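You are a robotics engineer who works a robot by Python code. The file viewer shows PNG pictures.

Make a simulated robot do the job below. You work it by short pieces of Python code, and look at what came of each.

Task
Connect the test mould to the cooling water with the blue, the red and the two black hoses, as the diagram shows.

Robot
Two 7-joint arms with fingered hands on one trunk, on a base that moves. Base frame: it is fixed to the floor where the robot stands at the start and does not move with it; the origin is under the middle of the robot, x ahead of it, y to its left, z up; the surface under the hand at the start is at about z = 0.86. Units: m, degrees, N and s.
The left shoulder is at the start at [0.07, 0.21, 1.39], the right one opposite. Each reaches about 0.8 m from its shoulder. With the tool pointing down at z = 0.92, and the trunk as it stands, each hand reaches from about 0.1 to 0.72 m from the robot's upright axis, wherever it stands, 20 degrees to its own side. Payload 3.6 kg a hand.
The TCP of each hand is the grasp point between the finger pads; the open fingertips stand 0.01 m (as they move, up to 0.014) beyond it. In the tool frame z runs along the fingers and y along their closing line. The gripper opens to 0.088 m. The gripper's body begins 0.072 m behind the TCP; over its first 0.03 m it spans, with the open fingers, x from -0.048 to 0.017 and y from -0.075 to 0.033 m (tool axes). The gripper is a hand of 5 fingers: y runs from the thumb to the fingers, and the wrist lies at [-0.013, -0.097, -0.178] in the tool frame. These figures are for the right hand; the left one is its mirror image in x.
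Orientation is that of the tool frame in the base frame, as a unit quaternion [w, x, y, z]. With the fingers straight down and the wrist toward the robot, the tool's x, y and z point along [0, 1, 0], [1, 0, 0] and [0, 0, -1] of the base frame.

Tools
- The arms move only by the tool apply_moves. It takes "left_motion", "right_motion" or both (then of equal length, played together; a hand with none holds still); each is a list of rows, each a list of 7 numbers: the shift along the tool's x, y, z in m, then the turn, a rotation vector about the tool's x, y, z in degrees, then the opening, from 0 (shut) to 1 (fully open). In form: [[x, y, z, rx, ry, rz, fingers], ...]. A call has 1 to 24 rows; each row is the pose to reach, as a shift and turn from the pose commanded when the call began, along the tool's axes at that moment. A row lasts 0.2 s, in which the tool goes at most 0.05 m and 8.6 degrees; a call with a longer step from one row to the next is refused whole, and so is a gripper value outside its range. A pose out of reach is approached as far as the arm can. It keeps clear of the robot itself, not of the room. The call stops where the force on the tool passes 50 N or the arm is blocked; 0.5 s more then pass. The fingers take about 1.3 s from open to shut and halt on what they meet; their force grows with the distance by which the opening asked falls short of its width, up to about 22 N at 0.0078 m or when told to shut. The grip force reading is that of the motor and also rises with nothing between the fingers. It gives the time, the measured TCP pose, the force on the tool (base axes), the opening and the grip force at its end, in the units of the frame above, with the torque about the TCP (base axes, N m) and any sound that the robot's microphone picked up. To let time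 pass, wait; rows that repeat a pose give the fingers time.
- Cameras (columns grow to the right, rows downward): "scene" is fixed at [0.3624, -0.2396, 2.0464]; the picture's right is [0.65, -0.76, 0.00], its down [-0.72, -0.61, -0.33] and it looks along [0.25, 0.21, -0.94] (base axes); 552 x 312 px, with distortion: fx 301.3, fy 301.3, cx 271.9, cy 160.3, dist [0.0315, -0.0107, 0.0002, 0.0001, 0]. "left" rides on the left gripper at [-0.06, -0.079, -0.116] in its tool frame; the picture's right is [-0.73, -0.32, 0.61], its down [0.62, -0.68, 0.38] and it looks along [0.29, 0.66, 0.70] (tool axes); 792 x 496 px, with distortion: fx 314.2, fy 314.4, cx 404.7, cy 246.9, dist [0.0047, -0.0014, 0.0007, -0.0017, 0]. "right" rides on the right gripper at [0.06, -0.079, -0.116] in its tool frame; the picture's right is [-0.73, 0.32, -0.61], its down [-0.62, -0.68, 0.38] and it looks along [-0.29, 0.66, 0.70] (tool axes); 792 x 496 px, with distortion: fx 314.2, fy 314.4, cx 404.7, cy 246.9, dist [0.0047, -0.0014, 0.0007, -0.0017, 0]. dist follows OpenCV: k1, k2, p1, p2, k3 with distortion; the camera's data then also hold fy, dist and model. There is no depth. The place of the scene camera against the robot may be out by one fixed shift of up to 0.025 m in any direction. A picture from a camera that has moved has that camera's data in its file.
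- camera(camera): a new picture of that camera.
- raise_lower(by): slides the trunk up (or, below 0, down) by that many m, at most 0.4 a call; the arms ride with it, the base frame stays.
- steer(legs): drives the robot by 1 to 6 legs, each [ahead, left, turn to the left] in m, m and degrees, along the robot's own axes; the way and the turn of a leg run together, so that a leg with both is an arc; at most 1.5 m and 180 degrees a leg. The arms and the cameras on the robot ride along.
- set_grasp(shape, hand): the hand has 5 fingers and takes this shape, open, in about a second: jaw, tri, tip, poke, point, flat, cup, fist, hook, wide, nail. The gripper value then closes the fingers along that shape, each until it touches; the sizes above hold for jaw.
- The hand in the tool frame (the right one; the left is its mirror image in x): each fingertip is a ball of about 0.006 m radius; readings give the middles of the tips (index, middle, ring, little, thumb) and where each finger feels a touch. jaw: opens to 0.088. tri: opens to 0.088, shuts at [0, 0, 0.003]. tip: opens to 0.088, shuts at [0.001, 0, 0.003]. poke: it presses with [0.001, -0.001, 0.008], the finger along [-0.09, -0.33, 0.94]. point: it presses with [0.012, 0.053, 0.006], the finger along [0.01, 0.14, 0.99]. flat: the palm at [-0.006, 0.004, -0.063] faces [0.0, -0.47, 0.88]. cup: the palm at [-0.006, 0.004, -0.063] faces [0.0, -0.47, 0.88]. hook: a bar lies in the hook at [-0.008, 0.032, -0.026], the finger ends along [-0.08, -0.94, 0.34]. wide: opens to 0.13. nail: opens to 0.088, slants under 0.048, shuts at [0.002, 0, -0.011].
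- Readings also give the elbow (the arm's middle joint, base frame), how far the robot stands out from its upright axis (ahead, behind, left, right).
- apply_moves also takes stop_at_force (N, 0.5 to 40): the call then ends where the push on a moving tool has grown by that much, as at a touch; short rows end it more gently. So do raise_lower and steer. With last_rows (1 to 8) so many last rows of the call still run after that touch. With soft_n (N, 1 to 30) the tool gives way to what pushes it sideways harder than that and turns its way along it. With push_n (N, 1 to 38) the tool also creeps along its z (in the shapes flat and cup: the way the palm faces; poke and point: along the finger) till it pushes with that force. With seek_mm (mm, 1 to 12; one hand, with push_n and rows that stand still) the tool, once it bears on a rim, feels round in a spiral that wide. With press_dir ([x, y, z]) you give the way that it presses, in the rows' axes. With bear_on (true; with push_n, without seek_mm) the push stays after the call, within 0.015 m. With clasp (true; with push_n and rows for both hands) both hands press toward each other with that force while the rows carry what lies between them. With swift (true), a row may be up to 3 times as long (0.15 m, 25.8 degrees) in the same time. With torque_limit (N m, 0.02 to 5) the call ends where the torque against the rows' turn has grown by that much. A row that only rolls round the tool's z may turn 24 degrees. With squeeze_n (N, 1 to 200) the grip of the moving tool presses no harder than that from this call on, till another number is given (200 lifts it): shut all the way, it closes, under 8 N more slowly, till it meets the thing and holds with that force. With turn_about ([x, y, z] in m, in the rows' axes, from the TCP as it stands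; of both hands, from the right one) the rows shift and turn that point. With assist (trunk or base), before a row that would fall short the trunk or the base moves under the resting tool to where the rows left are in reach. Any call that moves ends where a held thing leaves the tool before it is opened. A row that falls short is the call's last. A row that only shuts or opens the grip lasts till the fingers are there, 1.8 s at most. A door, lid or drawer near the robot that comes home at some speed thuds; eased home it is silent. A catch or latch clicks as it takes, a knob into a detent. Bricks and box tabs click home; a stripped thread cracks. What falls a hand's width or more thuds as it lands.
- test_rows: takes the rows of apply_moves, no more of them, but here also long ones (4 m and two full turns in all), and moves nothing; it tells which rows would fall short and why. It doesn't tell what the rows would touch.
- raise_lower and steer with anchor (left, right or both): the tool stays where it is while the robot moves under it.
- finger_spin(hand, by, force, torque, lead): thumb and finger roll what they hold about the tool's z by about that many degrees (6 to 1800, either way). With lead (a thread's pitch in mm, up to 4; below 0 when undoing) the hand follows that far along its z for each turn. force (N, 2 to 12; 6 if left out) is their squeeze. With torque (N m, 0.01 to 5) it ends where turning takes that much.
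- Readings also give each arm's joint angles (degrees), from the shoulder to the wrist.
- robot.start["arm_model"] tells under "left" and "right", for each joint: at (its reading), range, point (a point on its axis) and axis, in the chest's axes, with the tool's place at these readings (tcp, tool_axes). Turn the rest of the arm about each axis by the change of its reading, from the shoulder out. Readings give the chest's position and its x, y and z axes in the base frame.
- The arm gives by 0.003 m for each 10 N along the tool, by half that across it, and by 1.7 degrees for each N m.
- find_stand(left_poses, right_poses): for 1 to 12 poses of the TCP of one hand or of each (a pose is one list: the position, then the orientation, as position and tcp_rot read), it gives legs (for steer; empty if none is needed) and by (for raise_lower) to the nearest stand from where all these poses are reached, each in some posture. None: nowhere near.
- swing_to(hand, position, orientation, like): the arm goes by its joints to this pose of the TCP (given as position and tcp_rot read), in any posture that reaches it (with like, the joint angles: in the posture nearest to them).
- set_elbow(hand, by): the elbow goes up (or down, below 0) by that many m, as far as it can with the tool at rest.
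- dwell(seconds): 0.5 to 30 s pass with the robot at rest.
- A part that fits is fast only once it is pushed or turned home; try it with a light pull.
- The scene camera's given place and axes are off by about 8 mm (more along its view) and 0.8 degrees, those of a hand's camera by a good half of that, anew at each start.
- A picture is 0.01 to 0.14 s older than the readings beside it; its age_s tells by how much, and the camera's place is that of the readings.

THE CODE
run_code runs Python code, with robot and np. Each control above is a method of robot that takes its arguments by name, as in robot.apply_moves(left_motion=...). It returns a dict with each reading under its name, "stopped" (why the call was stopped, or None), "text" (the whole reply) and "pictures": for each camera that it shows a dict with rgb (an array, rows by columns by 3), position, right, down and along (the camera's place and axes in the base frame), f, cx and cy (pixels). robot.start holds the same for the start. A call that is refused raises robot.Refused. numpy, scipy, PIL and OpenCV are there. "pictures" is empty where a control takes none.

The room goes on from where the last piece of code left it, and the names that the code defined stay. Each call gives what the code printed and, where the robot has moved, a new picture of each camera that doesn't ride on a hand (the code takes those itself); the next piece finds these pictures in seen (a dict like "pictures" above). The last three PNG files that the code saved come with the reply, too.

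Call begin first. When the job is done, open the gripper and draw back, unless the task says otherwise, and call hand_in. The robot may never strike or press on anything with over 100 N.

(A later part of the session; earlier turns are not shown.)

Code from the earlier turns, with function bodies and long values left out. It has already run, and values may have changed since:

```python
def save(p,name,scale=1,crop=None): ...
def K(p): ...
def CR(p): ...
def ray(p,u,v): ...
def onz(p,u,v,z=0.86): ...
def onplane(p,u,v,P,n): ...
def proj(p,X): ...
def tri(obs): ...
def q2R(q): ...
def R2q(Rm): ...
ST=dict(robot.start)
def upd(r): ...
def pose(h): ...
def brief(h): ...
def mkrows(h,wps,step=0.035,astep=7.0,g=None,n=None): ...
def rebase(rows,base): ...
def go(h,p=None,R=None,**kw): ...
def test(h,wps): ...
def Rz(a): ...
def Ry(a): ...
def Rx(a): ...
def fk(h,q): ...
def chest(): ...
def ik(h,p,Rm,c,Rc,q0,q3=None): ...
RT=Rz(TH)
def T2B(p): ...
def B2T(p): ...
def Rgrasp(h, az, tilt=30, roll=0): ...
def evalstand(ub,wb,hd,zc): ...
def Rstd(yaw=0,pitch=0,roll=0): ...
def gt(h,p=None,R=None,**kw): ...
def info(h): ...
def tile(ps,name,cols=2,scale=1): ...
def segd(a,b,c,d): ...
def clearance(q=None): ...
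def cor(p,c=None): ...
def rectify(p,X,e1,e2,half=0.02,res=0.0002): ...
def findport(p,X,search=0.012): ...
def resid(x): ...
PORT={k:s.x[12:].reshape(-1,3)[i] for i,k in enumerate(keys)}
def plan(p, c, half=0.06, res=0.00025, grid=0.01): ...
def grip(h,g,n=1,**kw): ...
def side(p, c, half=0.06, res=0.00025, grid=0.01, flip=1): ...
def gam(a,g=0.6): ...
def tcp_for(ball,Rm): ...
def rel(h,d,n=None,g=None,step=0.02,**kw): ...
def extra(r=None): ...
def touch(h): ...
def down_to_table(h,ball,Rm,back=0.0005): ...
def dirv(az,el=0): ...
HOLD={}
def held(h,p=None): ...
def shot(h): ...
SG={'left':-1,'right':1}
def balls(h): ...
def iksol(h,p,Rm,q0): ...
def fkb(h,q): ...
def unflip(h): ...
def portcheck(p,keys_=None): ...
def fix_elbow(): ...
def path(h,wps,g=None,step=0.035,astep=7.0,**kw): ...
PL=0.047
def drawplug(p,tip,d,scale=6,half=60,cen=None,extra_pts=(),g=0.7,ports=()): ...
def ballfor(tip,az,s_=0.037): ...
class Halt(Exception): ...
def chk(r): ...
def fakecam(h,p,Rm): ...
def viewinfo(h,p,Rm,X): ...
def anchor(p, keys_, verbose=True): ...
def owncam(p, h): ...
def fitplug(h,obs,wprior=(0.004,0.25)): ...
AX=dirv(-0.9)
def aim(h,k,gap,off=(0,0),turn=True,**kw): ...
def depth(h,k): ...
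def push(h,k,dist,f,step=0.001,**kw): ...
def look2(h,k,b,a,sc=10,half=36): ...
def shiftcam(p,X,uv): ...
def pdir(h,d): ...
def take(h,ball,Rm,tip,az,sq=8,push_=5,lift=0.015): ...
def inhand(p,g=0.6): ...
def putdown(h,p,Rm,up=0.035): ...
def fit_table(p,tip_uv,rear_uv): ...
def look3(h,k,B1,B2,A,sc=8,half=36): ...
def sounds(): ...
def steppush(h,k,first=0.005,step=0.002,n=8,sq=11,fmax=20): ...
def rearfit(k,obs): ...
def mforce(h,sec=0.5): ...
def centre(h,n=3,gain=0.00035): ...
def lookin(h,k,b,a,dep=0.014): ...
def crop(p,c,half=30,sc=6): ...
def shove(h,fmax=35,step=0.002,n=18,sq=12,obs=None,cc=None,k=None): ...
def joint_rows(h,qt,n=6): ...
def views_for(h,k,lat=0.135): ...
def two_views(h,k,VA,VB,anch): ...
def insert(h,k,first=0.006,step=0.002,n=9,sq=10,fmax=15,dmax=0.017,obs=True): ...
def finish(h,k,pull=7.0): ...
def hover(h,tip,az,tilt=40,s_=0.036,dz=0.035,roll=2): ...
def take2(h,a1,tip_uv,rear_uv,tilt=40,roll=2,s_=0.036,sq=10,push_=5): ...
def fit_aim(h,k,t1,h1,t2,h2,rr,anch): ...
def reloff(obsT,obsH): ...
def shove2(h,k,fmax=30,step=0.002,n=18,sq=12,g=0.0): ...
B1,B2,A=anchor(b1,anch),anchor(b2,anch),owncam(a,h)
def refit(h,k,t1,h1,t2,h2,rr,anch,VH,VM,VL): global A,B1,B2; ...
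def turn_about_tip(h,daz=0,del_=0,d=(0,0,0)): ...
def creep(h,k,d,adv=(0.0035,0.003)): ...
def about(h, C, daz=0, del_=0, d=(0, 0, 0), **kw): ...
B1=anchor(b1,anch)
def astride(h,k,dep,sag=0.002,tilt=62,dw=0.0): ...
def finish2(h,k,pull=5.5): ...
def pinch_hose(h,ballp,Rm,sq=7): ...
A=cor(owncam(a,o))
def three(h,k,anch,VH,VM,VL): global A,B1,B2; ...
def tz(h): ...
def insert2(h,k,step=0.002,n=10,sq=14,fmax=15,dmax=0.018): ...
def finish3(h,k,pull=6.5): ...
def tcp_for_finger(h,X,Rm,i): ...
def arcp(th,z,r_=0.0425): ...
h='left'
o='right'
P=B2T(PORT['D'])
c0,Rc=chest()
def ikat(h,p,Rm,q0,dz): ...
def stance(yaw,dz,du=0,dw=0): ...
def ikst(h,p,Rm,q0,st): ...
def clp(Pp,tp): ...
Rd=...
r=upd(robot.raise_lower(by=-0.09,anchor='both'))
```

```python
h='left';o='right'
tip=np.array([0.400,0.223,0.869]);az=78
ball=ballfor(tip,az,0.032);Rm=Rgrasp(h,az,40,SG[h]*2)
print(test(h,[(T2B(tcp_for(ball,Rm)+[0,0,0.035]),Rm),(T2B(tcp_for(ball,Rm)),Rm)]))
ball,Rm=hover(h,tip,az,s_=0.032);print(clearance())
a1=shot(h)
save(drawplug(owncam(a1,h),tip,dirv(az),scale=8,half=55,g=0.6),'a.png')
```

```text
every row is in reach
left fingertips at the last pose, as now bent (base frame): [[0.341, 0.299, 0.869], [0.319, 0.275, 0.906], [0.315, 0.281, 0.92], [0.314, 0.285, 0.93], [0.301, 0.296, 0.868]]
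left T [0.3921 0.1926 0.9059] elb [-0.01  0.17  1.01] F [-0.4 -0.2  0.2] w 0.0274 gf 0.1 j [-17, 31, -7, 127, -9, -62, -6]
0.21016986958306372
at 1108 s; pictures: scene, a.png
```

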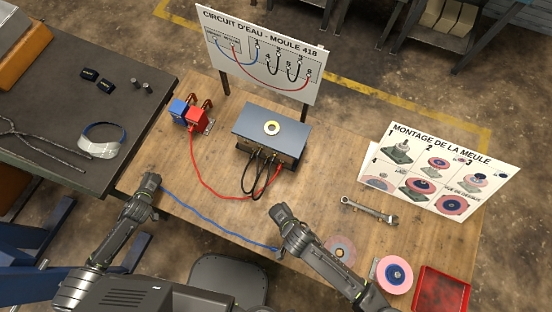

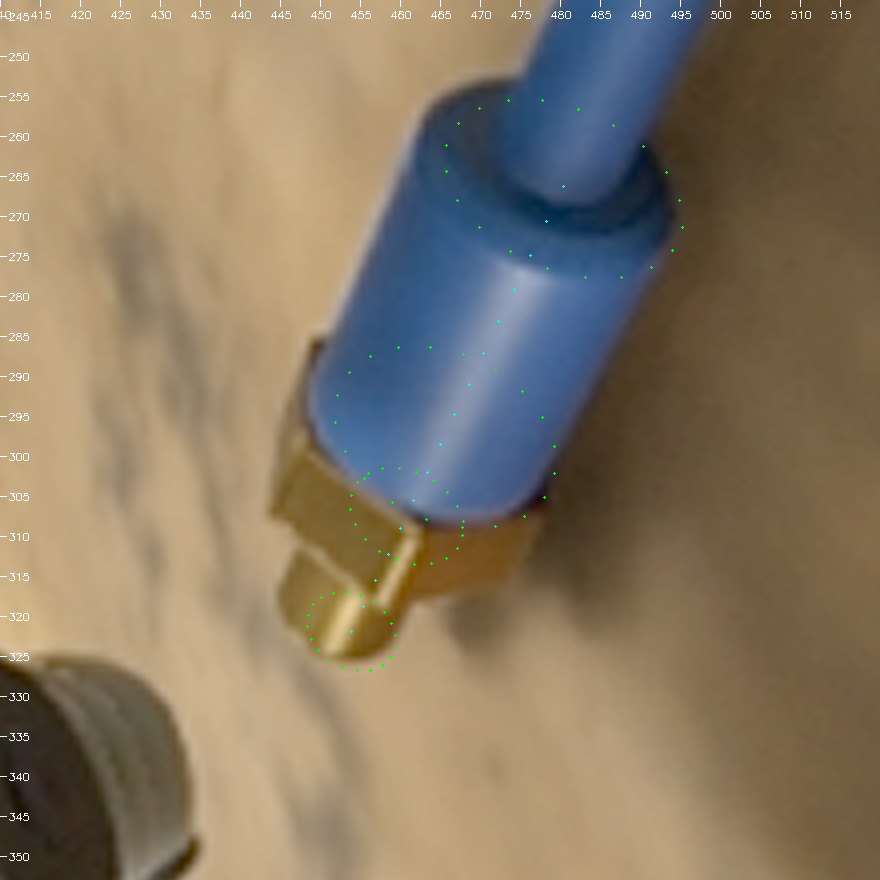

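```python
a0=take2(h,a1,(452.3,319.3),(478,265),s_=0.033)
a=shot(h);print(clearance())
tile([drawplug(owncam(a0,h),*held(h,a0),scale=6,half=50),drawplug(owncam(a,h),*held(h,a),scale=6,half=50)],'a.png',2)
```

```text
len 0.0464
[0.4021 0.2233 0.869 ] 77.7
STOPPED stopped in row 7 (left hand): the force on the tool changed by as much as was asked; the commanded pose now lies on the row's line, as far along as the tool got
    left_touch: [[-0.0008, 0.0102, 0.0053], -, -, -, [0.0006, -0.0097, 0.0033]]
    tips [[-0.4, 11.6, 2.9], [6.9, -2.6, -46.4], [2.0, -12.1, 1.7]] w 0.0132 gf 7.4
balls [[0.4074, 0.1863, 0.8674], [0.386, 0.1641, 0.909], [0.3843, 0.1923, 0.8687]]
    left_touch: [[0.0002, 0.0082, 0.0028], -, -, -, [0.0011, -0.0078, 0.0022]]
    tips [[-1.6, 11.3, 3.9], [8.5, -2.2, -47.3], [0.7, -12.5, 1.6]] w 0.0129 gf 6.4
0.21445531538385382
at 1119 s; pictures: scene, a.png
```

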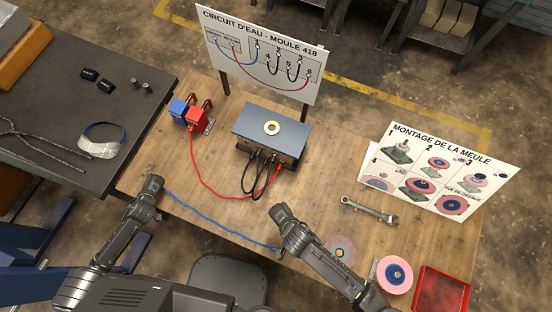

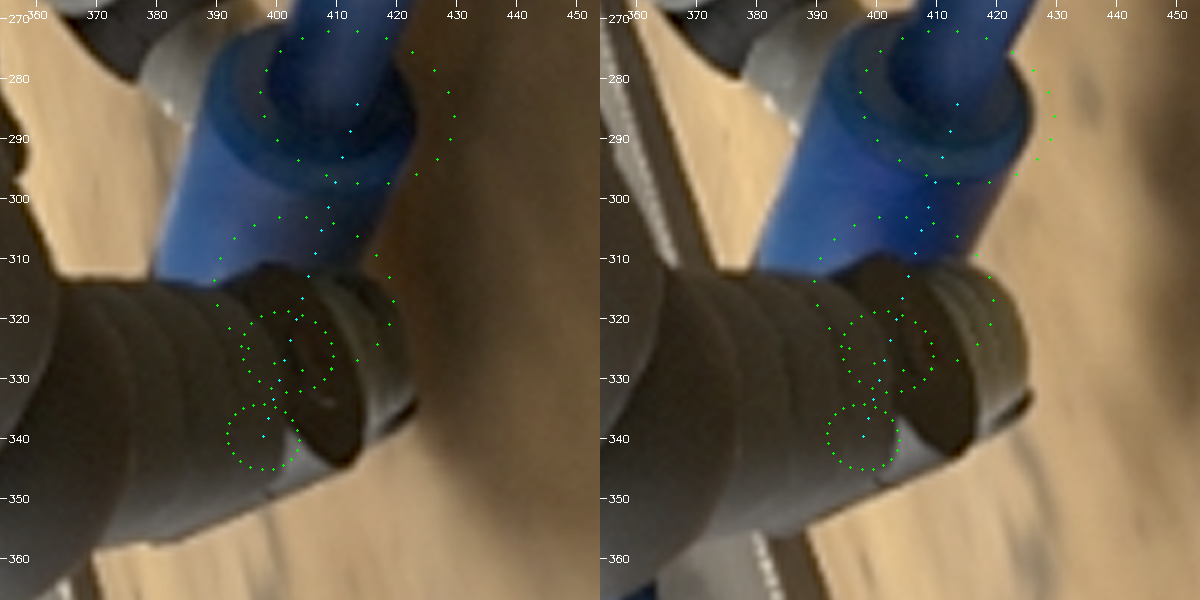

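```python
k='D';P=B2T(PORT[k])
for pp,az_,ro in [([0.43,0.185,0.915],66,0),([0.49,0.19,0.935],42,4),([0.54,0.20,0.937],18,7),([0.585,0.212,0.935],0,8)]:
    chk(gt(h,pp,Rgrasp(h,az_,40,ro),step=0.02,astep=5));touch(h);print(round(clearance(),3))
VL=([0.595,P[1]-0.155,0.98],Rgrasp(o,-10,15));VH=([0.61,P[1]-0.125,1.06],Rgrasp(o,-5,8));VM=([0.60,P[1]-0.15,1.04],Rgrasp(o,-8,12))
print(test(o,[(T2B([0.50,-0.22,1.08]),Rgrasp(o,-15,15)),(T2B([0.55,-0.03,1.07]),Rgrasp(o,-10,15)),(T2B(VL[0]),VL[1])]))
print(test(o,[(T2B([0.50,-0.22,1.08]),Rgrasp(o,-15,15)),(T2B([0.55,-0.03,1.07]),Rgrasp(o,-10,15)),(T2B(VH[0]),VH[1])]))
```

```text
left T [0.4291 0.1843 0.9145] elb [0.02 0.2  1.03] F [ 0.6 -0.3 -0.8] w 0.0113 gf 6.0 j [-9, 38, -11, 124, 4, -59, -14]
    left_touch: [[-0.0001, 0.0082, 0.0027], -, -, -, [0.0004, -0.0081, 0.0014]]
    tips [[0.0, 10.5, 3.2], [7.5, -1.5, -49.7], [0.7, -12.5, 1.6]] w 0.0113 gf 6.0
0.217
left T [0.4915 0.19   0.9343] elb [0.07 0.26 1.08] F [ 0.4  0.6 -0.8] w 0.0106 gf 5.5 j [8, 52, -22, 112, 36, -47, -37]
    left_touch: [[-0.0004, 0.0077, 0.0023], -, -, -, [0.0012, -0.008, 0.0026]]
    tips [[-0.9, 10.6, 3.1], [7.5, -1.5, -49.7], [0.7, -12.5, 1.6]] w 0.0106 gf 5.5
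0.145
left T [0.5394 0.1994 0.9367] elb [0.12 0.28 1.11] F [-0.6  0.3  0.2] w 0.0127 gf 5.7 j [26, 54, -34, 94, 75, -45, -83]
    left_touch: [[0.0002, 0.0075, 0.0019], -, -, -, [0.0006, -0.0081, 0.0018]]
    tips [[-0.5, 12.4, 3.2], [7.5, -1.5, -49.7], [0.1, -11.7, 2.1]] w 0.0127 gf 5.7
0.099
elbow moved; clearance 0.109
left T [0.5858 0.2124 0.9358] elb [0.19 0.24 1.09] F [ 0.6  1.1 -0.7] w 0.0135 gf 6.0 j [37, 41, -26, 69, 85, -65, -120]
    left_touch: [[-0.0011, 0.008, 0.0021], -, -, -, [0.0006, -0.0077, 0.0019]]
    tips [[-1.6, 10.9, 2.7], [7.5, -1.5, -49.7], [0.9, -12.4, 1.9]] w 0.0135 gf 6.0
0.106
every row is in reach
right fingertips at the last pose, as now bent (base frame): [[0.552, 0.248, 0.977], [0.552, 0.224, 1.02], [0.563, 0.223, 1.03], [0.571, 0.223, 1.038], [0.557, 0.207, 0.977]]
every row is in reach
right fingertips at the last pose, as now bent (base frame): [[0.556, 0.28, 1.057], [0.562, 0.258, 1.1], [0.575, 0.258, 1.109], [0.584, 0.258, 1.115], [0.564, 0.24, 1.057]]
at 1129 s; pictures: scene
```

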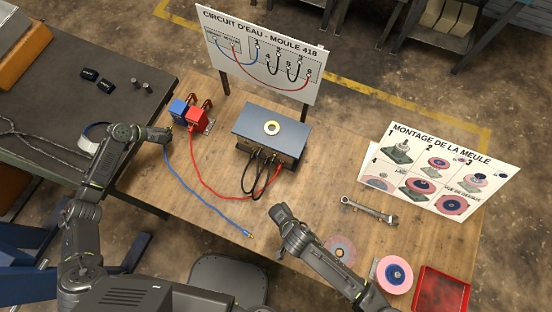

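```python
chk(gt(o,[0.50,-0.22,1.08],Rgrasp(o,-15,15),step=0.03));chk(gt(o,[0.55,-0.03,1.07],Rgrasp(o,-10,15),step=0.03));chk(gt(o,*VM));chk(gt(o,*VL))
b=shot(o);a=shot(h);tile([b,a],'b.png',1)
for x in (b,owncam(a,h)):
    print(findport(cor(x),PORT['D'],0.008),proj(cor(x),PORT['D']))
```

```text
right T [ 0.4995 -0.2209  1.0818] elb [ 0.36 -0.58  1.18] F [-0.1  0.4  0.2] w 0.0271 gf 0.0 j [60, 51, -59, 128, 63, -70, 1]
off by 0.0044
right T [ 0.5514 -0.0291  1.0659] elb [ 0.43 -0.4   1.18] F [ 0.4 -1.  -0.4] w 0.0271 gf 0.1 j [71, 16, -71, 93, 58, -67, -2]
right T [0.6012 0.0641 1.0423] elb [ 0.41 -0.29  1.21] F [ 0.1  0.4 -0.6] w 0.0271 gf 0.1 j [75, -5, -73, 54, 68, -57, -20]
right T [0.5933 0.0595 0.979 ] elb [ 0.42 -0.3   1.19] F [0.2 0.1 0.6] w 0.0271 gf 0.1 j [74, -3, -86, 57, 66, -46, -12]
(array([438.9191, 202.0341]), 0.848584771156311, np.float64(0.5444410865872114), array([[[16, 32, 63],
        [16, 32, 63],
        [16, 32, 63],
        ...,
        [19, 33, 62],
        [19, 33, 62],
        [19, 33, 62]],

       [[16, 32, 63],
        [16, 32, 63],
        [16, 32, 63],
        ...,
        [20, 33, 62],
        [20, 33, 62],
        [19, 33, 62]],

       [[17, 33, 64],
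        [16, 32, 63],
        [16, 32, 63],
        ...,
        [20, 33, 62],
        [20, 33, 62],
        [19, 32, 62]],

       ...,

       [[19, 30, 56],
        [19, 29, 55],
        [19, 29, 54],
        ...,
        [21, 31, 50],
        [21, 31, 50],
        [21, 31, 51]],

       [[19, 30, 56],
        [19, 29, 55],
        [19, 29, 54],
        ...,
        [21, 30, 50],
        [21, 31, 51],
        [22, 31, 51]],

       [[19, 29, 55],
        [19, 29, 55],
        [19, 28, 54],
        ...,
        [21, 30, 50],
        [22, 31, 51],
        [22, 31, 51]]], shape=(61, 61, 3), dtype=uint8)) [[439.7505 202.5375]]
(array([387.2492, 370.5096]), 0.9535219669342041, np.float64(0.8985850184547217), array([[[25, 41, 71],
        [24, 40, 72],
        [24, 40, 71],
        ...,
        [22, 19, 15],
        [21, 18, 14],
        [20, 17, 13]],

       [[24, 40, 71],
        [24, 40, 71],
        [24, 40, 71],
        ...,
        [22, 18, 15],
        [22, 19, 14],
        [22, 18, 13]],

       [[25, 40, 72],
        [25, 41, 72],
        [24, 40, 71],
        ...,
        [21, 17, 14],
        [21, 17, 13],
        [21, 18, 13]],

       ...,

       [[22, 36, 62],
        [22, 35, 61],
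        [22, 35, 61],
        ...,
        [30, 26, 23],
        [29, 25, 21],
        [28, 24, 20]],

       [[23, 37, 62],
        [23, 37, 62],
        [22, 36, 61],
        ...,
        [31, 27, 23],
        [30, 26, 22],
        [28, 24, 20]],

       [[23, 37, 62],
        [23, 37, 62],
        [22, 36, 61],
        ...,
        [31, 28, 23],
        [30, 27, 22],
        [28, 25, 20]]], shape=(61, 61, 3), dtype=uint8)) [[385.4042 370.9644]]
at 1136 s; pictures: scene, b.png
```

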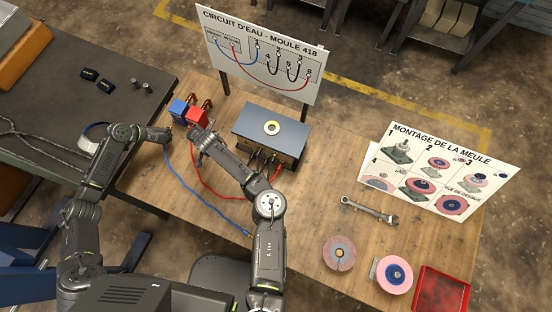

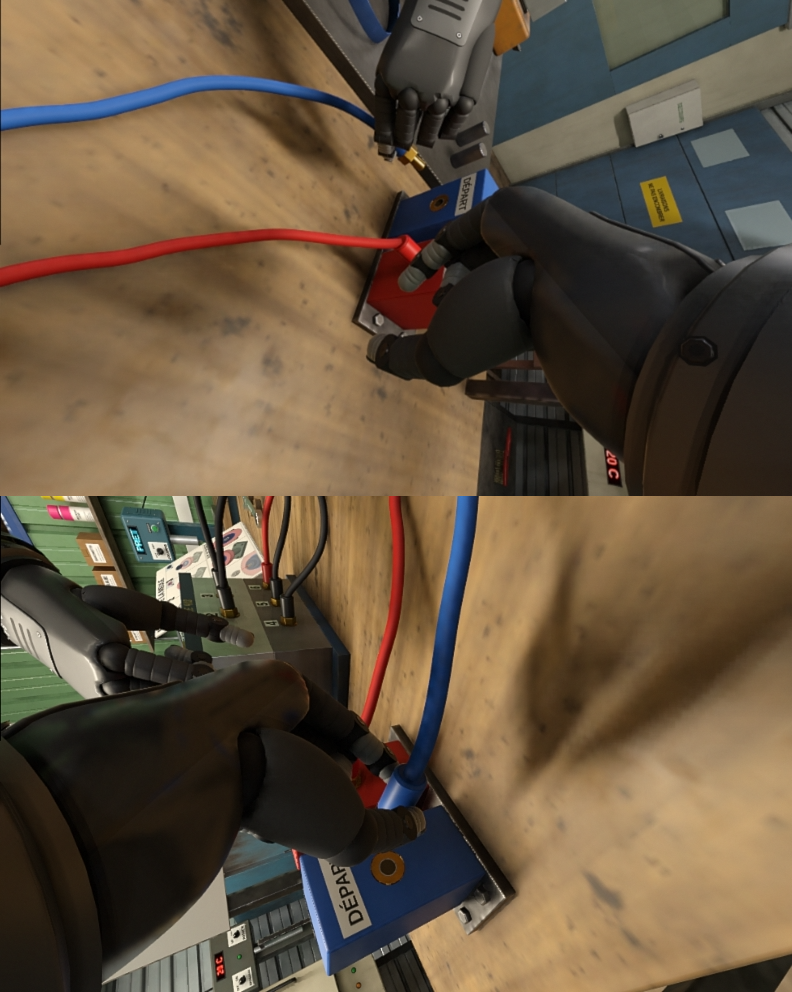

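```python
anch=['D']
chk(aim(h,k,0.016,step=0.012,astep=5));depth(h,k);print(clearance())
three(h,k,anch,VH,VM,VL)
```

```text
depth mm -16.2 lateral [-2.4  0.6] F [ 0.1 -0.9 -0.8]
0.12007839864464133
right T [0.6003 0.0625 1.0408] elb [ 0.42 -0.29  1.22] F [ 0.6 -0.5  0. ] w 0.0271 gf 0.0 j [80, -3, -83, 55, 77, -51, -18]
right T [0.611  0.089  1.0608] elb [ 0.39 -0.23  1.24] F [-0.1  0.7  0.3] w 0.0271 gf 0.1 j [83, -16, -78, 30, 88, -56, -37]
right T [0.5996 0.0616 1.0399] elb [ 0.42 -0.29  1.24] F [-0.3 -0.9  0.6] w 0.0271 gf 0.0 j [84, -3, -91, 56, 84, -47, -16]
right T [0.5963 0.0606 0.979 ] elb [ 0.42 -0.29  1.21] F [-0.3 -0.1 -0.1] w 0.0271 gf 0.0 j [78, -3, -94, 56, 72, -42, -10]
    left_touch: [[-0.0002, 0.0068, 0.0017], -, -, -, [0.0014, -0.0077, 0.0018]]
    tips [[-1.6, 10.9, 2.7], [7.5, -1.5, -49.7], [0.7, -13.0, 3.2]] w 0.0103 gf 5.8
depth mm -16.1 lateral [-2.2  0.5] F [-0.8 -0.3 -0.6]
anchored 1 [-0.2  0.5  0.6]
anchored 1 [-0.1  0.  -0. ]
at 1145 s; pictures: scene, s.png
```

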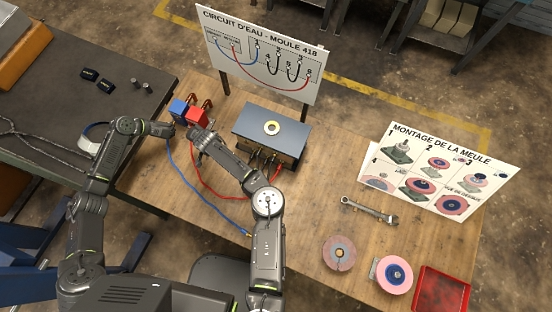

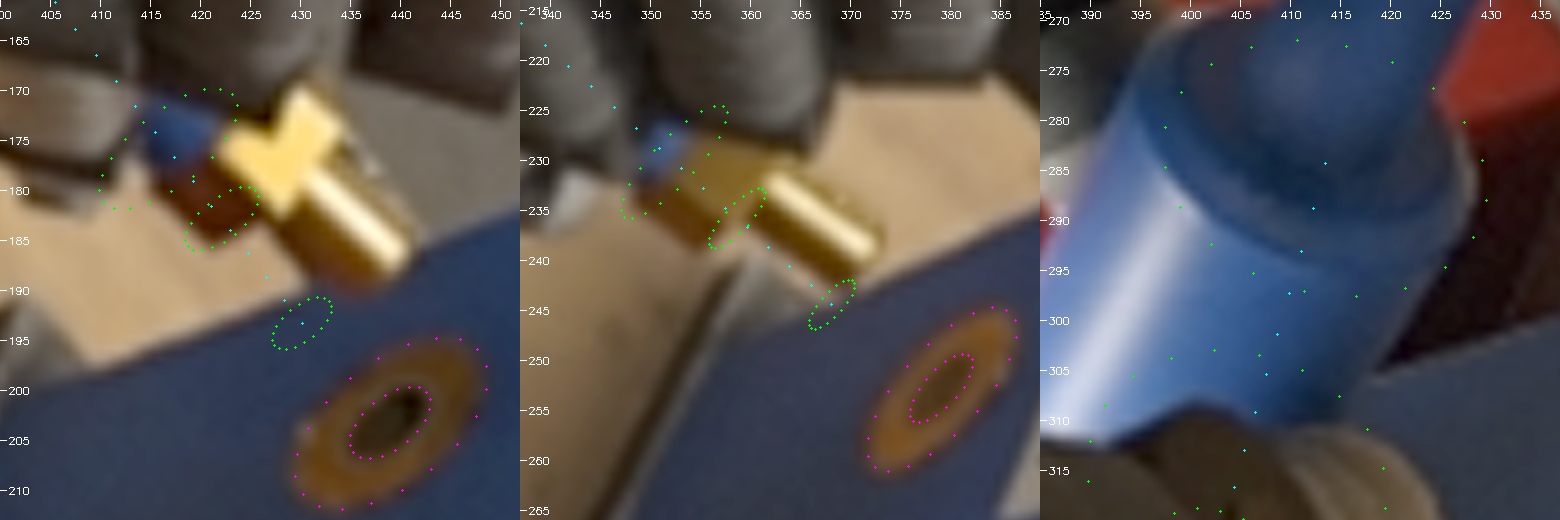

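```python
H0=HOLD[h]
fitplug(h,[(B1,0,(437.8,188),0.6),(B1,0.0135,(429,180.5),0.9),(B2,0,(371,240),0.6),(B2,0.0135,(361,234),0.9),(A,PL,(411.5,281),1.5)],wprior=(0.002,0.2))
H=[(B1,(439,203.3)),(B2,(379,253))]
d1=reloff([(B1,(437.8,188)),(B2,(371,240))],H);d2=reloff([(B1,(429,180.5)),(B2,(361,234))],H);depth(h,k)
look3(h,k,B1,B2,A,sc=8,half=33)
```

```text
res [-0.4  1.  -1.8 -1.3  2.   0.8  0.4 -1.2  0.3 -0.5  0.1  0.3 -1.8 -1.1  0.1] sd [0.4 1.2 1.5 1.8 2.2]
tip [0.6412 0.2106 0.9444] az -1.4 el 11.7 grip point in tool [-2.9 -0.4 -3.2]
tip-hole mm [-21.5  -5.   12.9] res [0.3 0.3] [0.1 0.1] hole-PORT [-0.2 -0.5  0.3]
tip-hole mm [-33.4  -6.5  11.3] res [0.3 0.3] [0.1 0.1] hole-PORT [-0.2 -0.5  0.3]
depth mm -19.1 lateral [-3.4 10.9] F [-0.8 -0.3 -0.6]
at 1145 s; pictures: s.png
```

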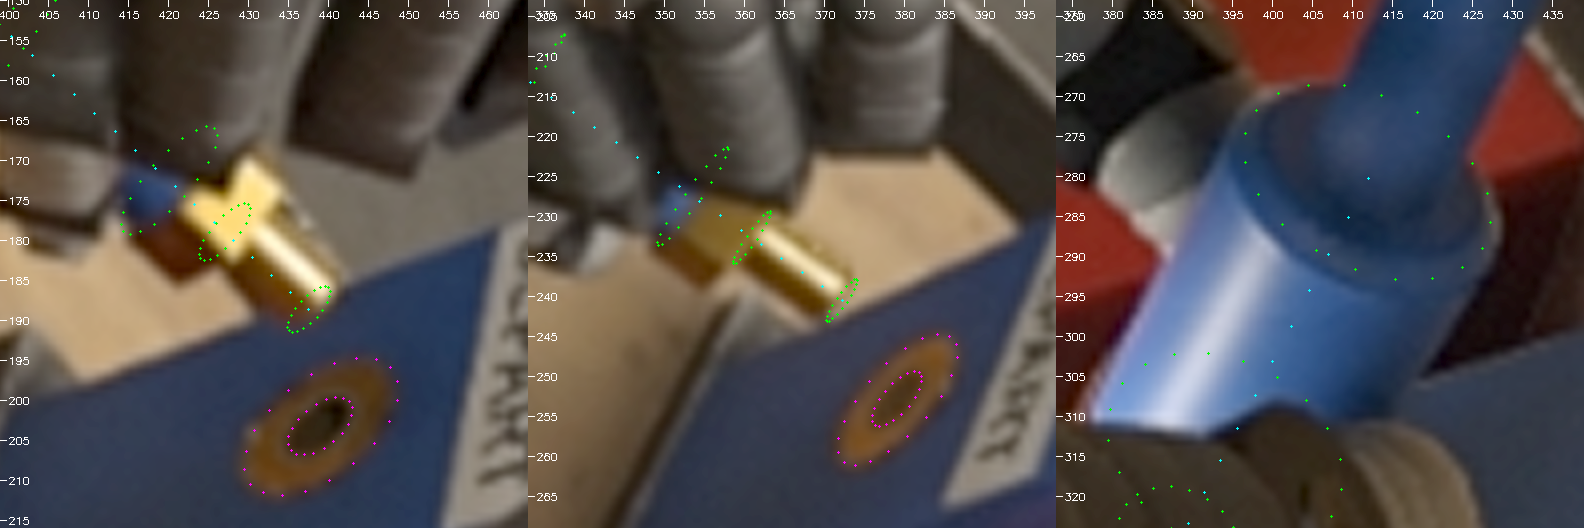

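```python
p,Rm=pose(h);t,d=HOLD[h];R2=RT@Ry(8)@RT.T@Rm
chk(go(h,PORT[k]-T2B(AX)*0.011-R2@t,R2,step=0.006,astep=3));depth(h,k);print(held(h))
chk(aim(h,k,0.004,turn=False,stop_at_force=2));print(clearance())
three(h,k,anch,VH,VM,VL)
```

```text
depth mm -10.1 lateral [-0.7  0.8] F [ 0.  -0.9  0. ]
(array([0.6502, 0.2132, 0.9343]), array([ 0.9974, -0.0247,  0.0679]))
0.1414770408350356
right T [0.5992 0.0651 1.0413] elb [ 0.43 -0.29  1.23] F [-0.   0.2  0. ] w 0.0271 gf 0.0 j [82, -3, -87, 56, 80, -49, -16]
right T [0.6115 0.0915 1.0607] elb [ 0.4  -0.23  1.24] F [-0.3  1.1  0.4] w 0.0271 gf 0.0 j [84, -16, -79, 29, 91, -55, -37]
right T [0.5977 0.0623 1.0383] elb [ 0.43 -0.29  1.23] F [-0.1 -0.8 -0.3] w 0.0271 gf 0.1 j [83, -3, -89, 56, 81, -48, -16]
right T [0.5966 0.0572 0.9821] elb [ 0.42 -0.29  1.21] F [-0.7 -0.7 -0.5] w 0.0271 gf 0.0 j [78, -3, -93, 57, 72, -42, -10]
    left_touch: [[0.0009, 0.0068, 0.0021], -, -, -, [0.0008, -0.0085, 0.002]]
    tips [[-1.6, 10.9, 2.7], [7.5, -1.5, -49.7], [0.6, -11.9, 2.1]] w 0.0115 gf 6.1
depth mm -5.2 lateral [ 0.  -0.6] F [-0.  -0.1 -0.1]
anchored 1 [0.6 0.2 1. ]
anchored 1 [-1.2  0.9  0.1]
at 1152 s; pictures: scene, s.png
```

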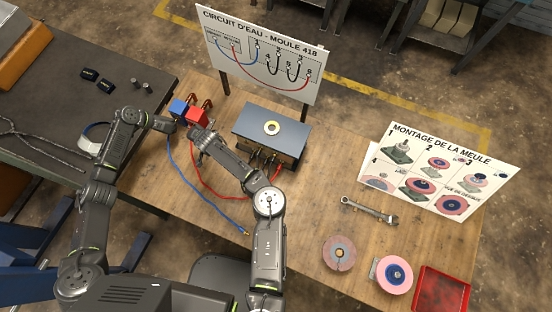

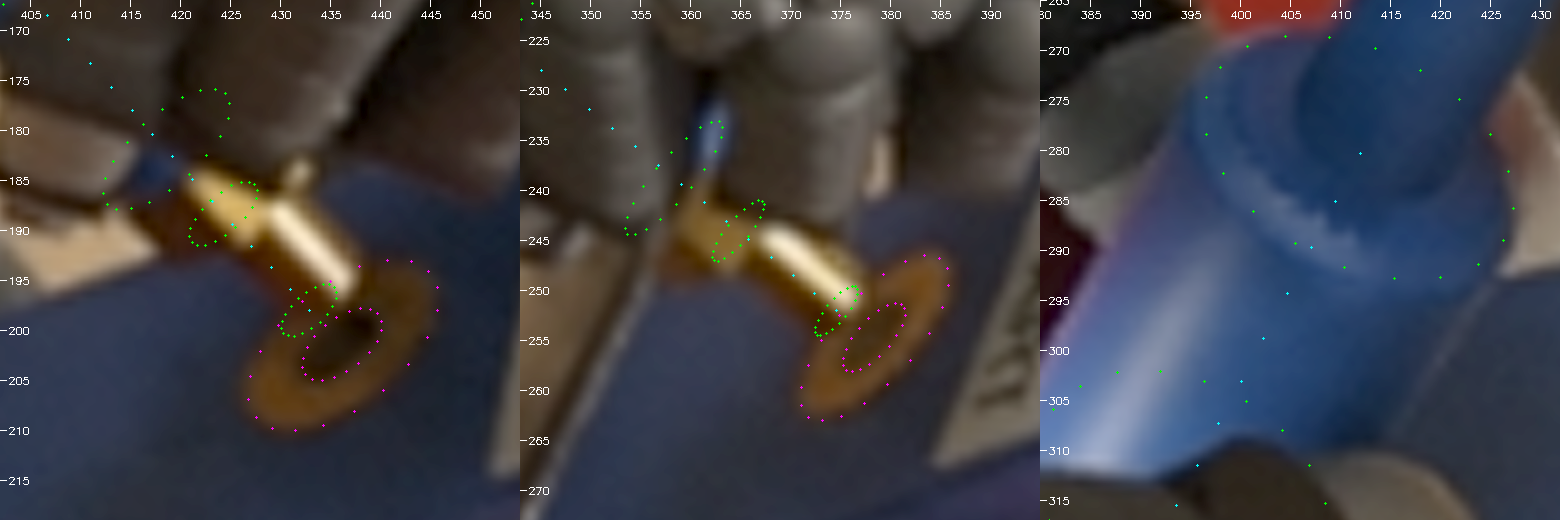

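```python
H=[(B1,(436.2,201.4)),(B2,(378.4,254.8))]
d1=reloff([(B1,(434.5,197.3)),(B2,(375.3,252.2))],H);d2=reloff([(B1,(426.7,189)),(B2,(365.7,245.8))],H)
for B_ in (B1,B2):
    v=P-B2T(cor(B_)['position']);print(v/np.linalg.norm(v))
```

```text
tip-hole mm [-6.3 -1.8  2.5] res [0.4 0.4] [0.1 0.1] hole-PORT [-0.  -0.1  0.1]
tip-hole mm [-19.8  -3.8   2.8] res [0.5 0.5] [0.1 0.1] hole-PORT [-0.  -0.1  0.1]
[ 0.539   0.6963 -0.474 ]
[ 0.4015  0.5822 -0.707 ]
at 1152 s; pictures: none, as the robot has not moved
```

```python
r=creep(h,k,[0,0.0008,-0.001],adv=(0.004,0.0025,0.002))
```

```text
depth mm -5.3 lateral [ 0.2 -0.8] F [ 0.7  0.4 -0.5]
depth mm -2.0 lateral [ 1.8 -0.8] F [-0.2 -0.1 -0.5]
depth mm 1.7 lateral [0.1 1.2] F [-0.3 -0.3 -0.8]
STOPPED stopped in row 2 (left hand): the force on the tool changed by as much as was asked; the commanded pose now lies on the row's line, as far along as the tool got
depth mm 4.2 lateral [2.9 0.8] F [ 0.1  0.9 -0.8]
    left_touch: [[-0.0067, 0.0077, -0.0168], [0.0071, 0.0058, -0.0248], -, -, [0.0006, -0.0062, -0.0184]]
    tips [[-6.9, -1.9, -0.8], [7.5, -1.2, -49.3], [2.6, -0.4, -1.1]] w 0.0086 gf 12.9
at 1156 s; pictures: scene, a.png
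```

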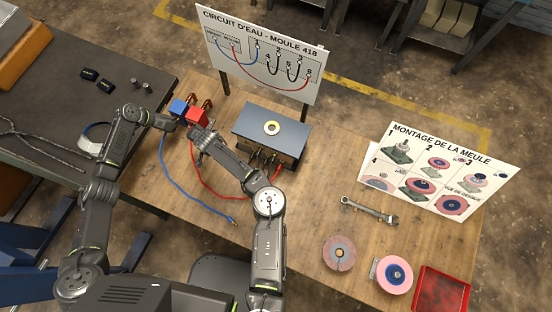

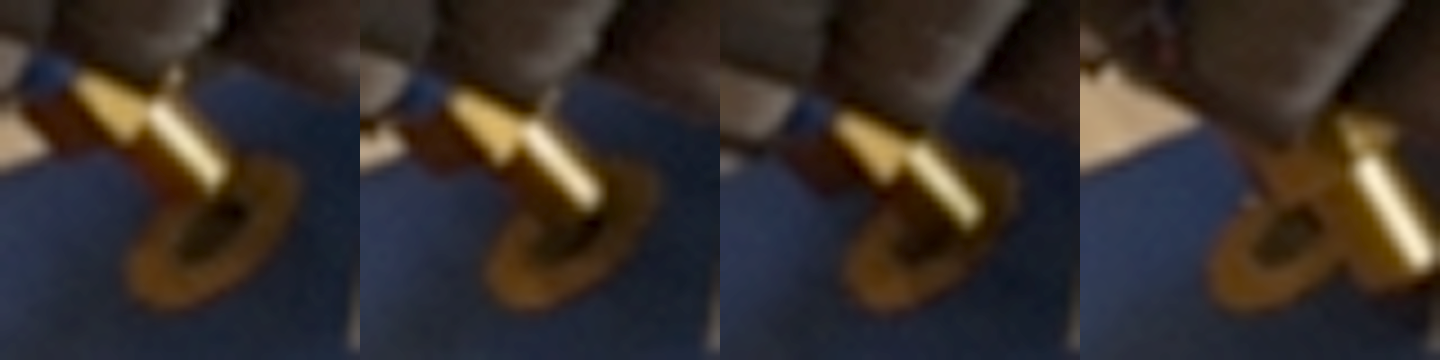

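```python
rel(h,-AX*0.022,step=0.006);touch(h);info(h);print(clearance())
b1=shot(o);chk(gt(o,*VM));chk(gt(o,*VH));b2=shot(o);a=shot(h);chk(gt(o,*VM));chk(gt(o,*VL))
B1,B2,A=anchor(b1,anch),anchor(b2,anch),owncam(a,h)
tile([drawplug(x,P-AX*0.018+[0,-0.005,0.015],AX,scale=7,half=38,ports=k,cen=P-AX*(0.028 if x is not A else 0.055)+[0,0,0.012]) for x in (B1,B2,A)],'s.png',3)
```

```text
left_touch: [[-0.0004, 0.0076, -0.0157], [0.0061, 0.0042, -0.026], -, -, [0.0036, -0.006, -0.0178]]
    tips [[-2.0, -0.3, -0.3], [7.8, -1.3, -50.6], [5.2, -2.8, -1.2]] w 0.0051 gf 9.0
left T [0.6084 0.216  0.9299] elb [0.24 0.22 1.12] F [-0.8  0.9  0.1] w 0.0051 gf 9.0 j [48, 34, -32, 53, 83, -73, -120]
0.12980697002917058
right T [0.6001 0.0646 1.0403] elb [ 0.42 -0.29  1.23] F [ 0.1 -0.4  0.4] w 0.0271 gf 0.0 j [82, -4, -87, 54, 80, -50, -18]
right T [0.6103 0.0894 1.0601] elb [ 0.4  -0.23  1.24] F [-0.2 -0.5 -0.4] w 0.0271 gf 0.1 j [84, -15, -80, 32, 90, -55, -35]
right T [0.5989 0.0633 1.0401] elb [ 0.43 -0.3   1.23] F [ 0.6 -0.4 -0.6] w 0.0271 gf 0.1 j [83, -3, -89, 56, 81, -48, -16]
right T [0.5928 0.0562 0.9798] elb [ 0.42 -0.3   1.21] F [-0.2  0.1  0.5] w 0.0271 gf 0.1 j [78, -2, -93, 57, 72, -42, -10]
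anchored 1 [0.7 0.1 1. ]
anchored 1 [-0.1  1.3  1. ]
at 1163 s; pictures: scene, s.png
```

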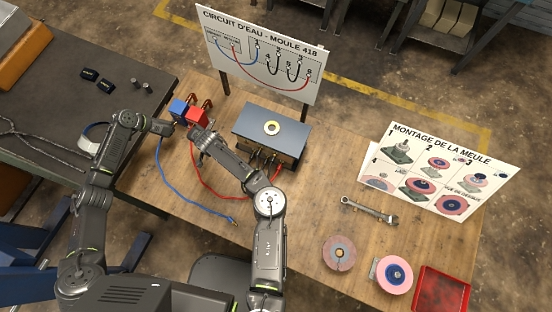

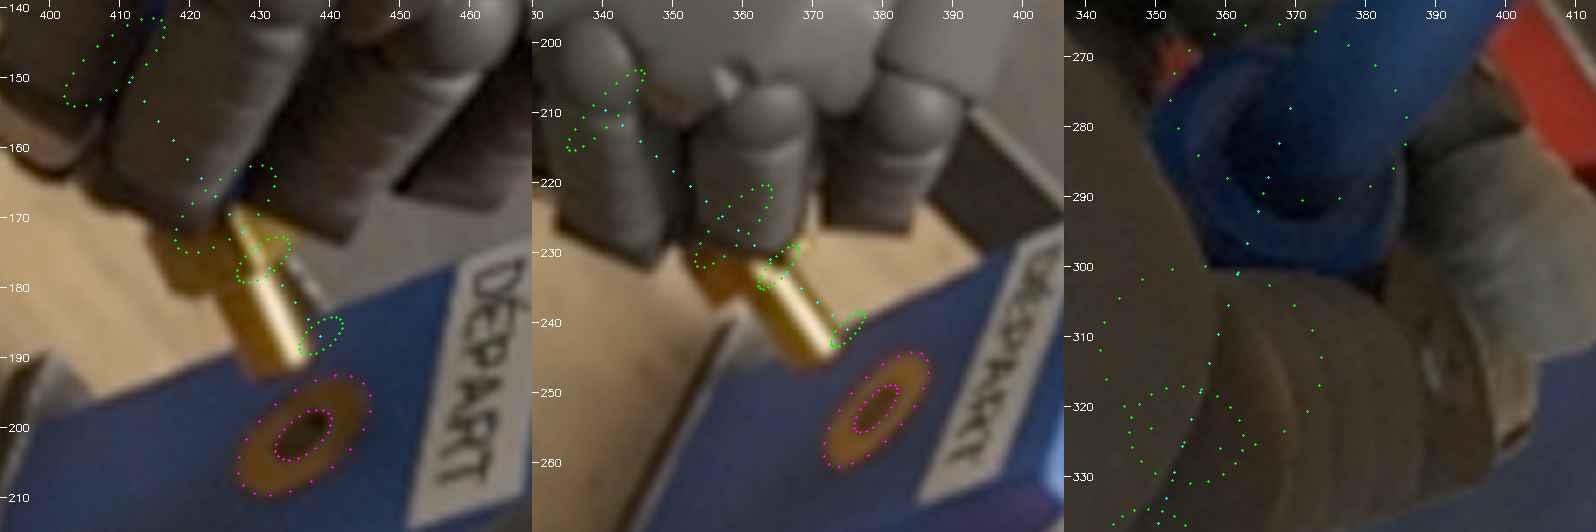

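```python
p,Rl=pose(h);d0=Rl.T@T2B(dirv(-10,-15));HOLD[h]=(np.array([0.002,0,-0.021])+d0*0.037,d0)
fitplug(h,[(B1,0,(432.7,191.3),0.6),(B1,0.0135,(427.5,179),0.9),(B2,0,(370,245),0.6),(B2,0.0135,(362,234),0.9),(A,PL,(369,288),1.5)],wprior=(0.008,0.6))
depth(h,k);balls(h)
look3(h,k,B1,B2,A,sc=8,half=33)
H=[(B1,(436.3,201.2)),(B2,(379,252.3))]
d1=reloff([(B1,(432.7,191.3)),(B2,(370,245))],H);d2=reloff([(B1,(427.5,179)),(B2,(362,234))],H)
```

```text
res [ 0.  -0.2 -0.2 -0.6 -0.3  0.3  0.9  0.5  0.1 -0.1  0.7  0.1  0.4 -0.2 -0. ] sd [0.4 1.3 1.6 1.6 2.4]
tip [0.6414 0.2048 0.9435] az -12.3 el -8.6 grip point in tool [  7.8   0.7 -17.7]
depth mm -18.7 lateral [-9.3 10. ] F [ 0.3  0.2 -0.4]
balls [[0.6059, 0.2185, 0.9287], [0.5895, 0.211, 0.9767], [0.6143, 0.2175, 0.9341]]
tip-hole mm [-18.2  -8.    9.1] res [0. 0.] [0.1 0.1] hole-PORT [-0.1 -0.2  0.1]
tip-hole mm [-32.8  -7.4  12.7] res [0.5 0.5] [0.1 0.1] hole-PORT [-0.1 -0.2  0.1]
at 1163 s; pictures: s.png
```

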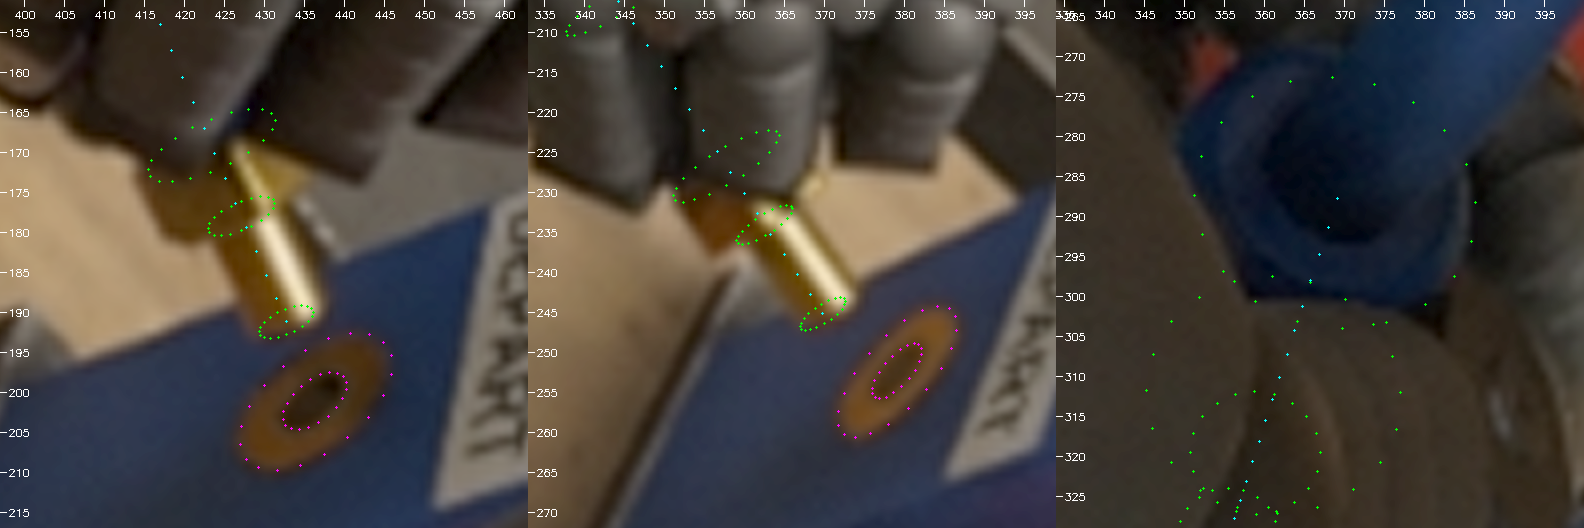

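```python
p,Rl=pose(h);HOLD[h]=(HOLD[h][0],Rl.T@T2B(dirv(-9.5,-10)))
chk(aim(h,k,0.014,step=0.005,astep=3));touch(h);print(clearance())
chk(aim(h,k,0.005,turn=False,step=0.003));depth(h,k);info(h);print(clearance())
three(h,k,anch,VH,VM,VL)
```

```text
left_touch: [[-0.0016, 0.0062, -0.0175], [0.0059, 0.0041, -0.0284], -, -, [0.0036, -0.0064, -0.0188]]
    tips [[-3.2, -2.3, 0.0], [8.8, -1.1, -49.8], [6.8, -2.4, -0.1]] w 0.0026 gf 8.8
0.11938387470503987
depth mm -4.4 lateral [-0.9 -0.6] F [0.3 0.1 0.5]
left T [0.6245 0.2192 0.9138] elb [0.22 0.22 1.09] F [0.3 0.1 0.5] w 0.0026 gf 8.8 j [41, 36, -29, 59, 83, -57, -119]
0.12588619877910734
right T [0.6023 0.0647 1.0401] elb [ 0.42 -0.29  1.23] F [0.5 0.  0.3] w 0.0271 gf 0.1 j [82, -4, -87, 54, 80, -50, -18]
right T [0.6106 0.091  1.0584] elb [ 0.39 -0.23  1.25] F [ 0.5 -0.4 -0.4] w 0.0271 gf 0.0 j [84, -17, -79, 28, 90, -55, -38]
right T [0.599  0.0651 1.0426] elb [ 0.43 -0.29  1.24] F [ 0.2 -0.5  0.6] w 0.0271 gf 0.1 j [83, -4, -89, 54, 82, -49, -16]
right T [0.595  0.0567 0.979 ] elb [ 0.42 -0.3   1.2 ] F [0.2 0.1 0.3] w 0.0271 gf 0.1 j [78, -2, -94, 57, 72, -42, -10]
    left_touch: [[-0.0015, 0.0076, -0.0171], [0.0064, 0.0047, -0.0285], -, -, [0.0041, -0.0072, -0.0189]]
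    tips [[-3.2, -2.3, 0.0], [8.8, -1.1, -49.8], [6.8, -2.4, -0.1]] w 0.0026 gf 9.1
depth mm -5.0 lateral [-1.2 -0.8] F [ 0.1  1.2 -0.6]
no anchor
no anchor
at 1171 s; pictures: scene, s.png
```

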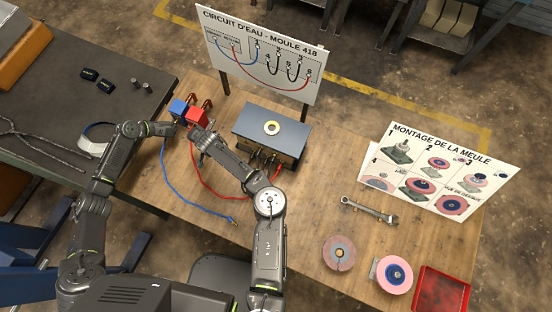

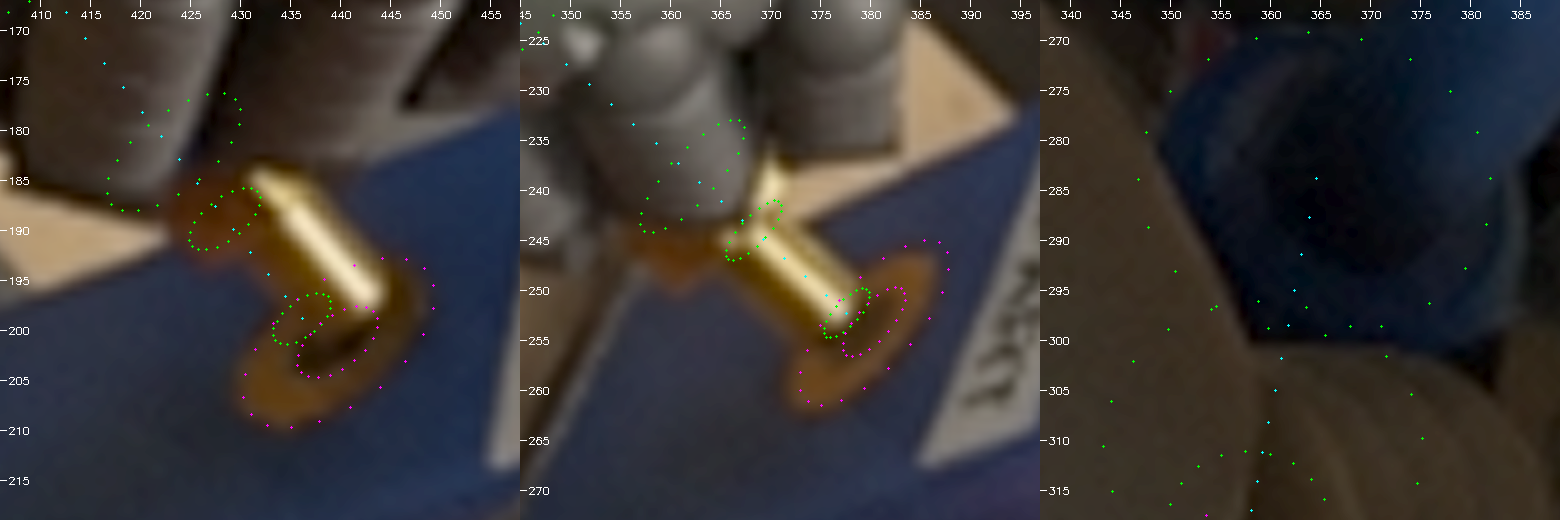

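```python
H=[(B1,(438.7,201.5)),(B2,(379,254))]
d1=reloff([(B1,(440.5,198.3)),(B2,(376.5,253))],H);d2=reloff([(B1,(432.5,188.5)),(B2,(367.5,244.5))],H)
tile([crop(x,P-AX*0.008,22,16) for x in (B1,B2)],'a.png',2)
for x in (B1,B2): print(proj(cor(x),T2B(P-AX*0.008)).round()-22)
```

```text
tip-hole mm [-8.5 -8.1  8.9] res [0.6 0.6] [0.2 0.2] hole-PORT [-1.3 -2.   0.1]
tip-hole mm [-21.   -6.4   7.5] res [0.5 0.5] [0.2 0.2] hole-PORT [-1.3 -2.   0.1]
[[413. 174.]]
[[353. 227.]]
at 1171 s; pictures: a.png
```

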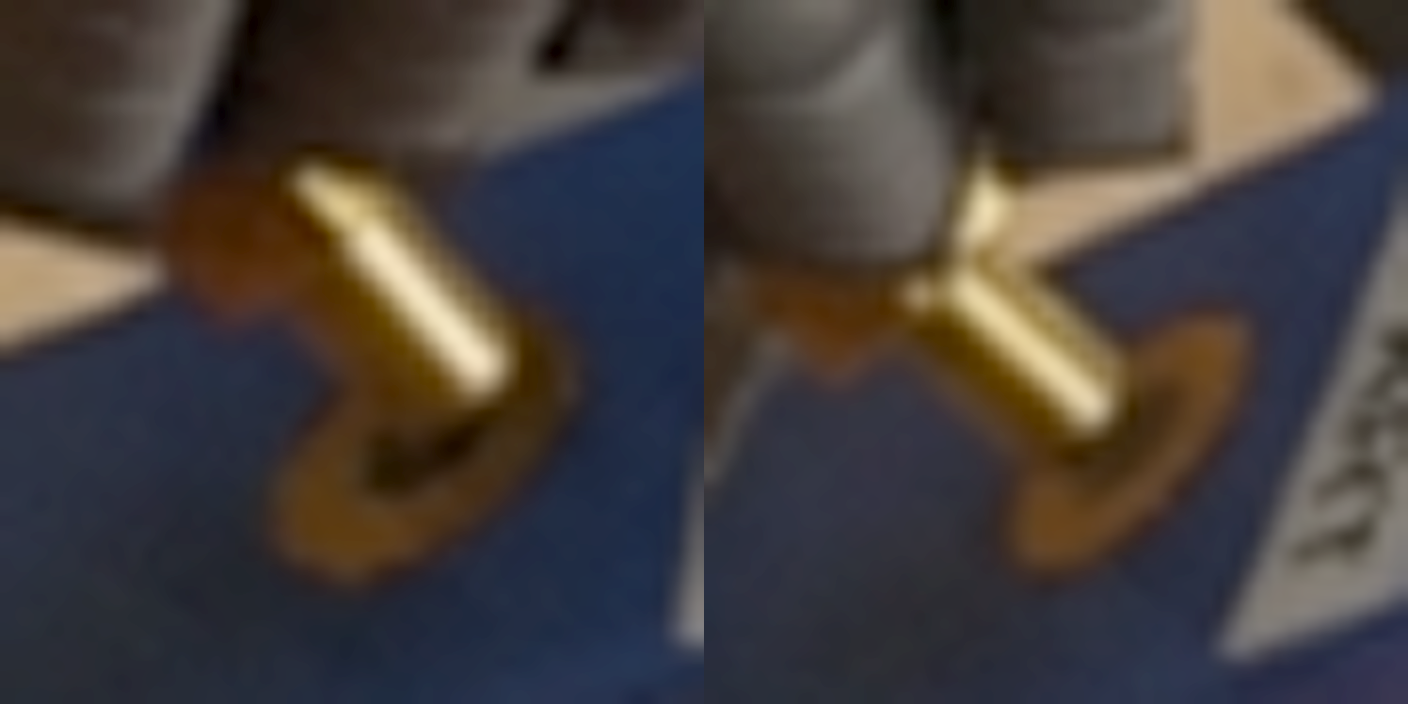

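```python
rel(h,-AX*0.008,step=0.004);touch(h)
for pp,Rr in [([0.61,0.05,0.975],Rgrasp(o,15,10)),([0.60,0.03,0.975],Rgrasp(o,25,10)),([0.58,0.03,0.975],Rgrasp(o,30,5)),([0.57,0.06,0.98],Rgrasp(o,-35,25)),([0.56,0.10,1.05],Rgrasp(o,-40,10))]:
    q=fakecam(o,np.array(pp),Rr);d=P-AX*0.015-B2T(q['position']);qq,e,el=iksol(o,np.array(pp),Rr,ST['right_joint angles'])
    print(pp,'px',proj(q,T2B(P-AX*0.015))[0].round(),'dist',np.linalg.norm(d).round(3),'dir',(d/np.linalg.norm(d)).round(2),'ik',round(e,3),qq.round().astype(int).tolist())
```

```text
left_touch: [[-0.0003, 0.0072, -0.018], [0.0061, 0.0045, -0.0277], -, -, [0.0042, -0.0072, -0.0186]]
    tips [[-3.2, -2.3, 0.0], [8.8, -1.1, -49.8], [6.8, -2.4, -0.1]] w 0.0026 gf 8.9
[0.61, 0.05, 0.975] px [465. 239.] dist 0.318 dir [ 0.3   0.83 -0.47] ik 0.001 [78, -19, -94, 11, 122, -57, -81]
[0.6, 0.03, 0.975] px [486. 268.] dist 0.34 dir [ 0.25  0.86 -0.44] ik 0.0 [78, -13, -94, 21, 123, -62, -87]
[0.58, 0.03, 0.975] px [511. 301.] dist 0.342 dir [ 0.26  0.85 -0.46] ik 0.003 [78, -18, -94, 11, 125, -70, -92]
[0.57, 0.06, 0.98] px [404. 133.] dist 0.294 dir [ 0.72  0.54 -0.44] ik 0.0 [75, -8, -94, 64, 36, -63, 34]
[0.56, 0.1, 1.05] px [357. 208.] dist 0.326 dir [ 0.62  0.38 -0.69] ik 0.0 [86, -13, -94, 57, 59, -59, 36]
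at 1172 s; pictures: scene
```

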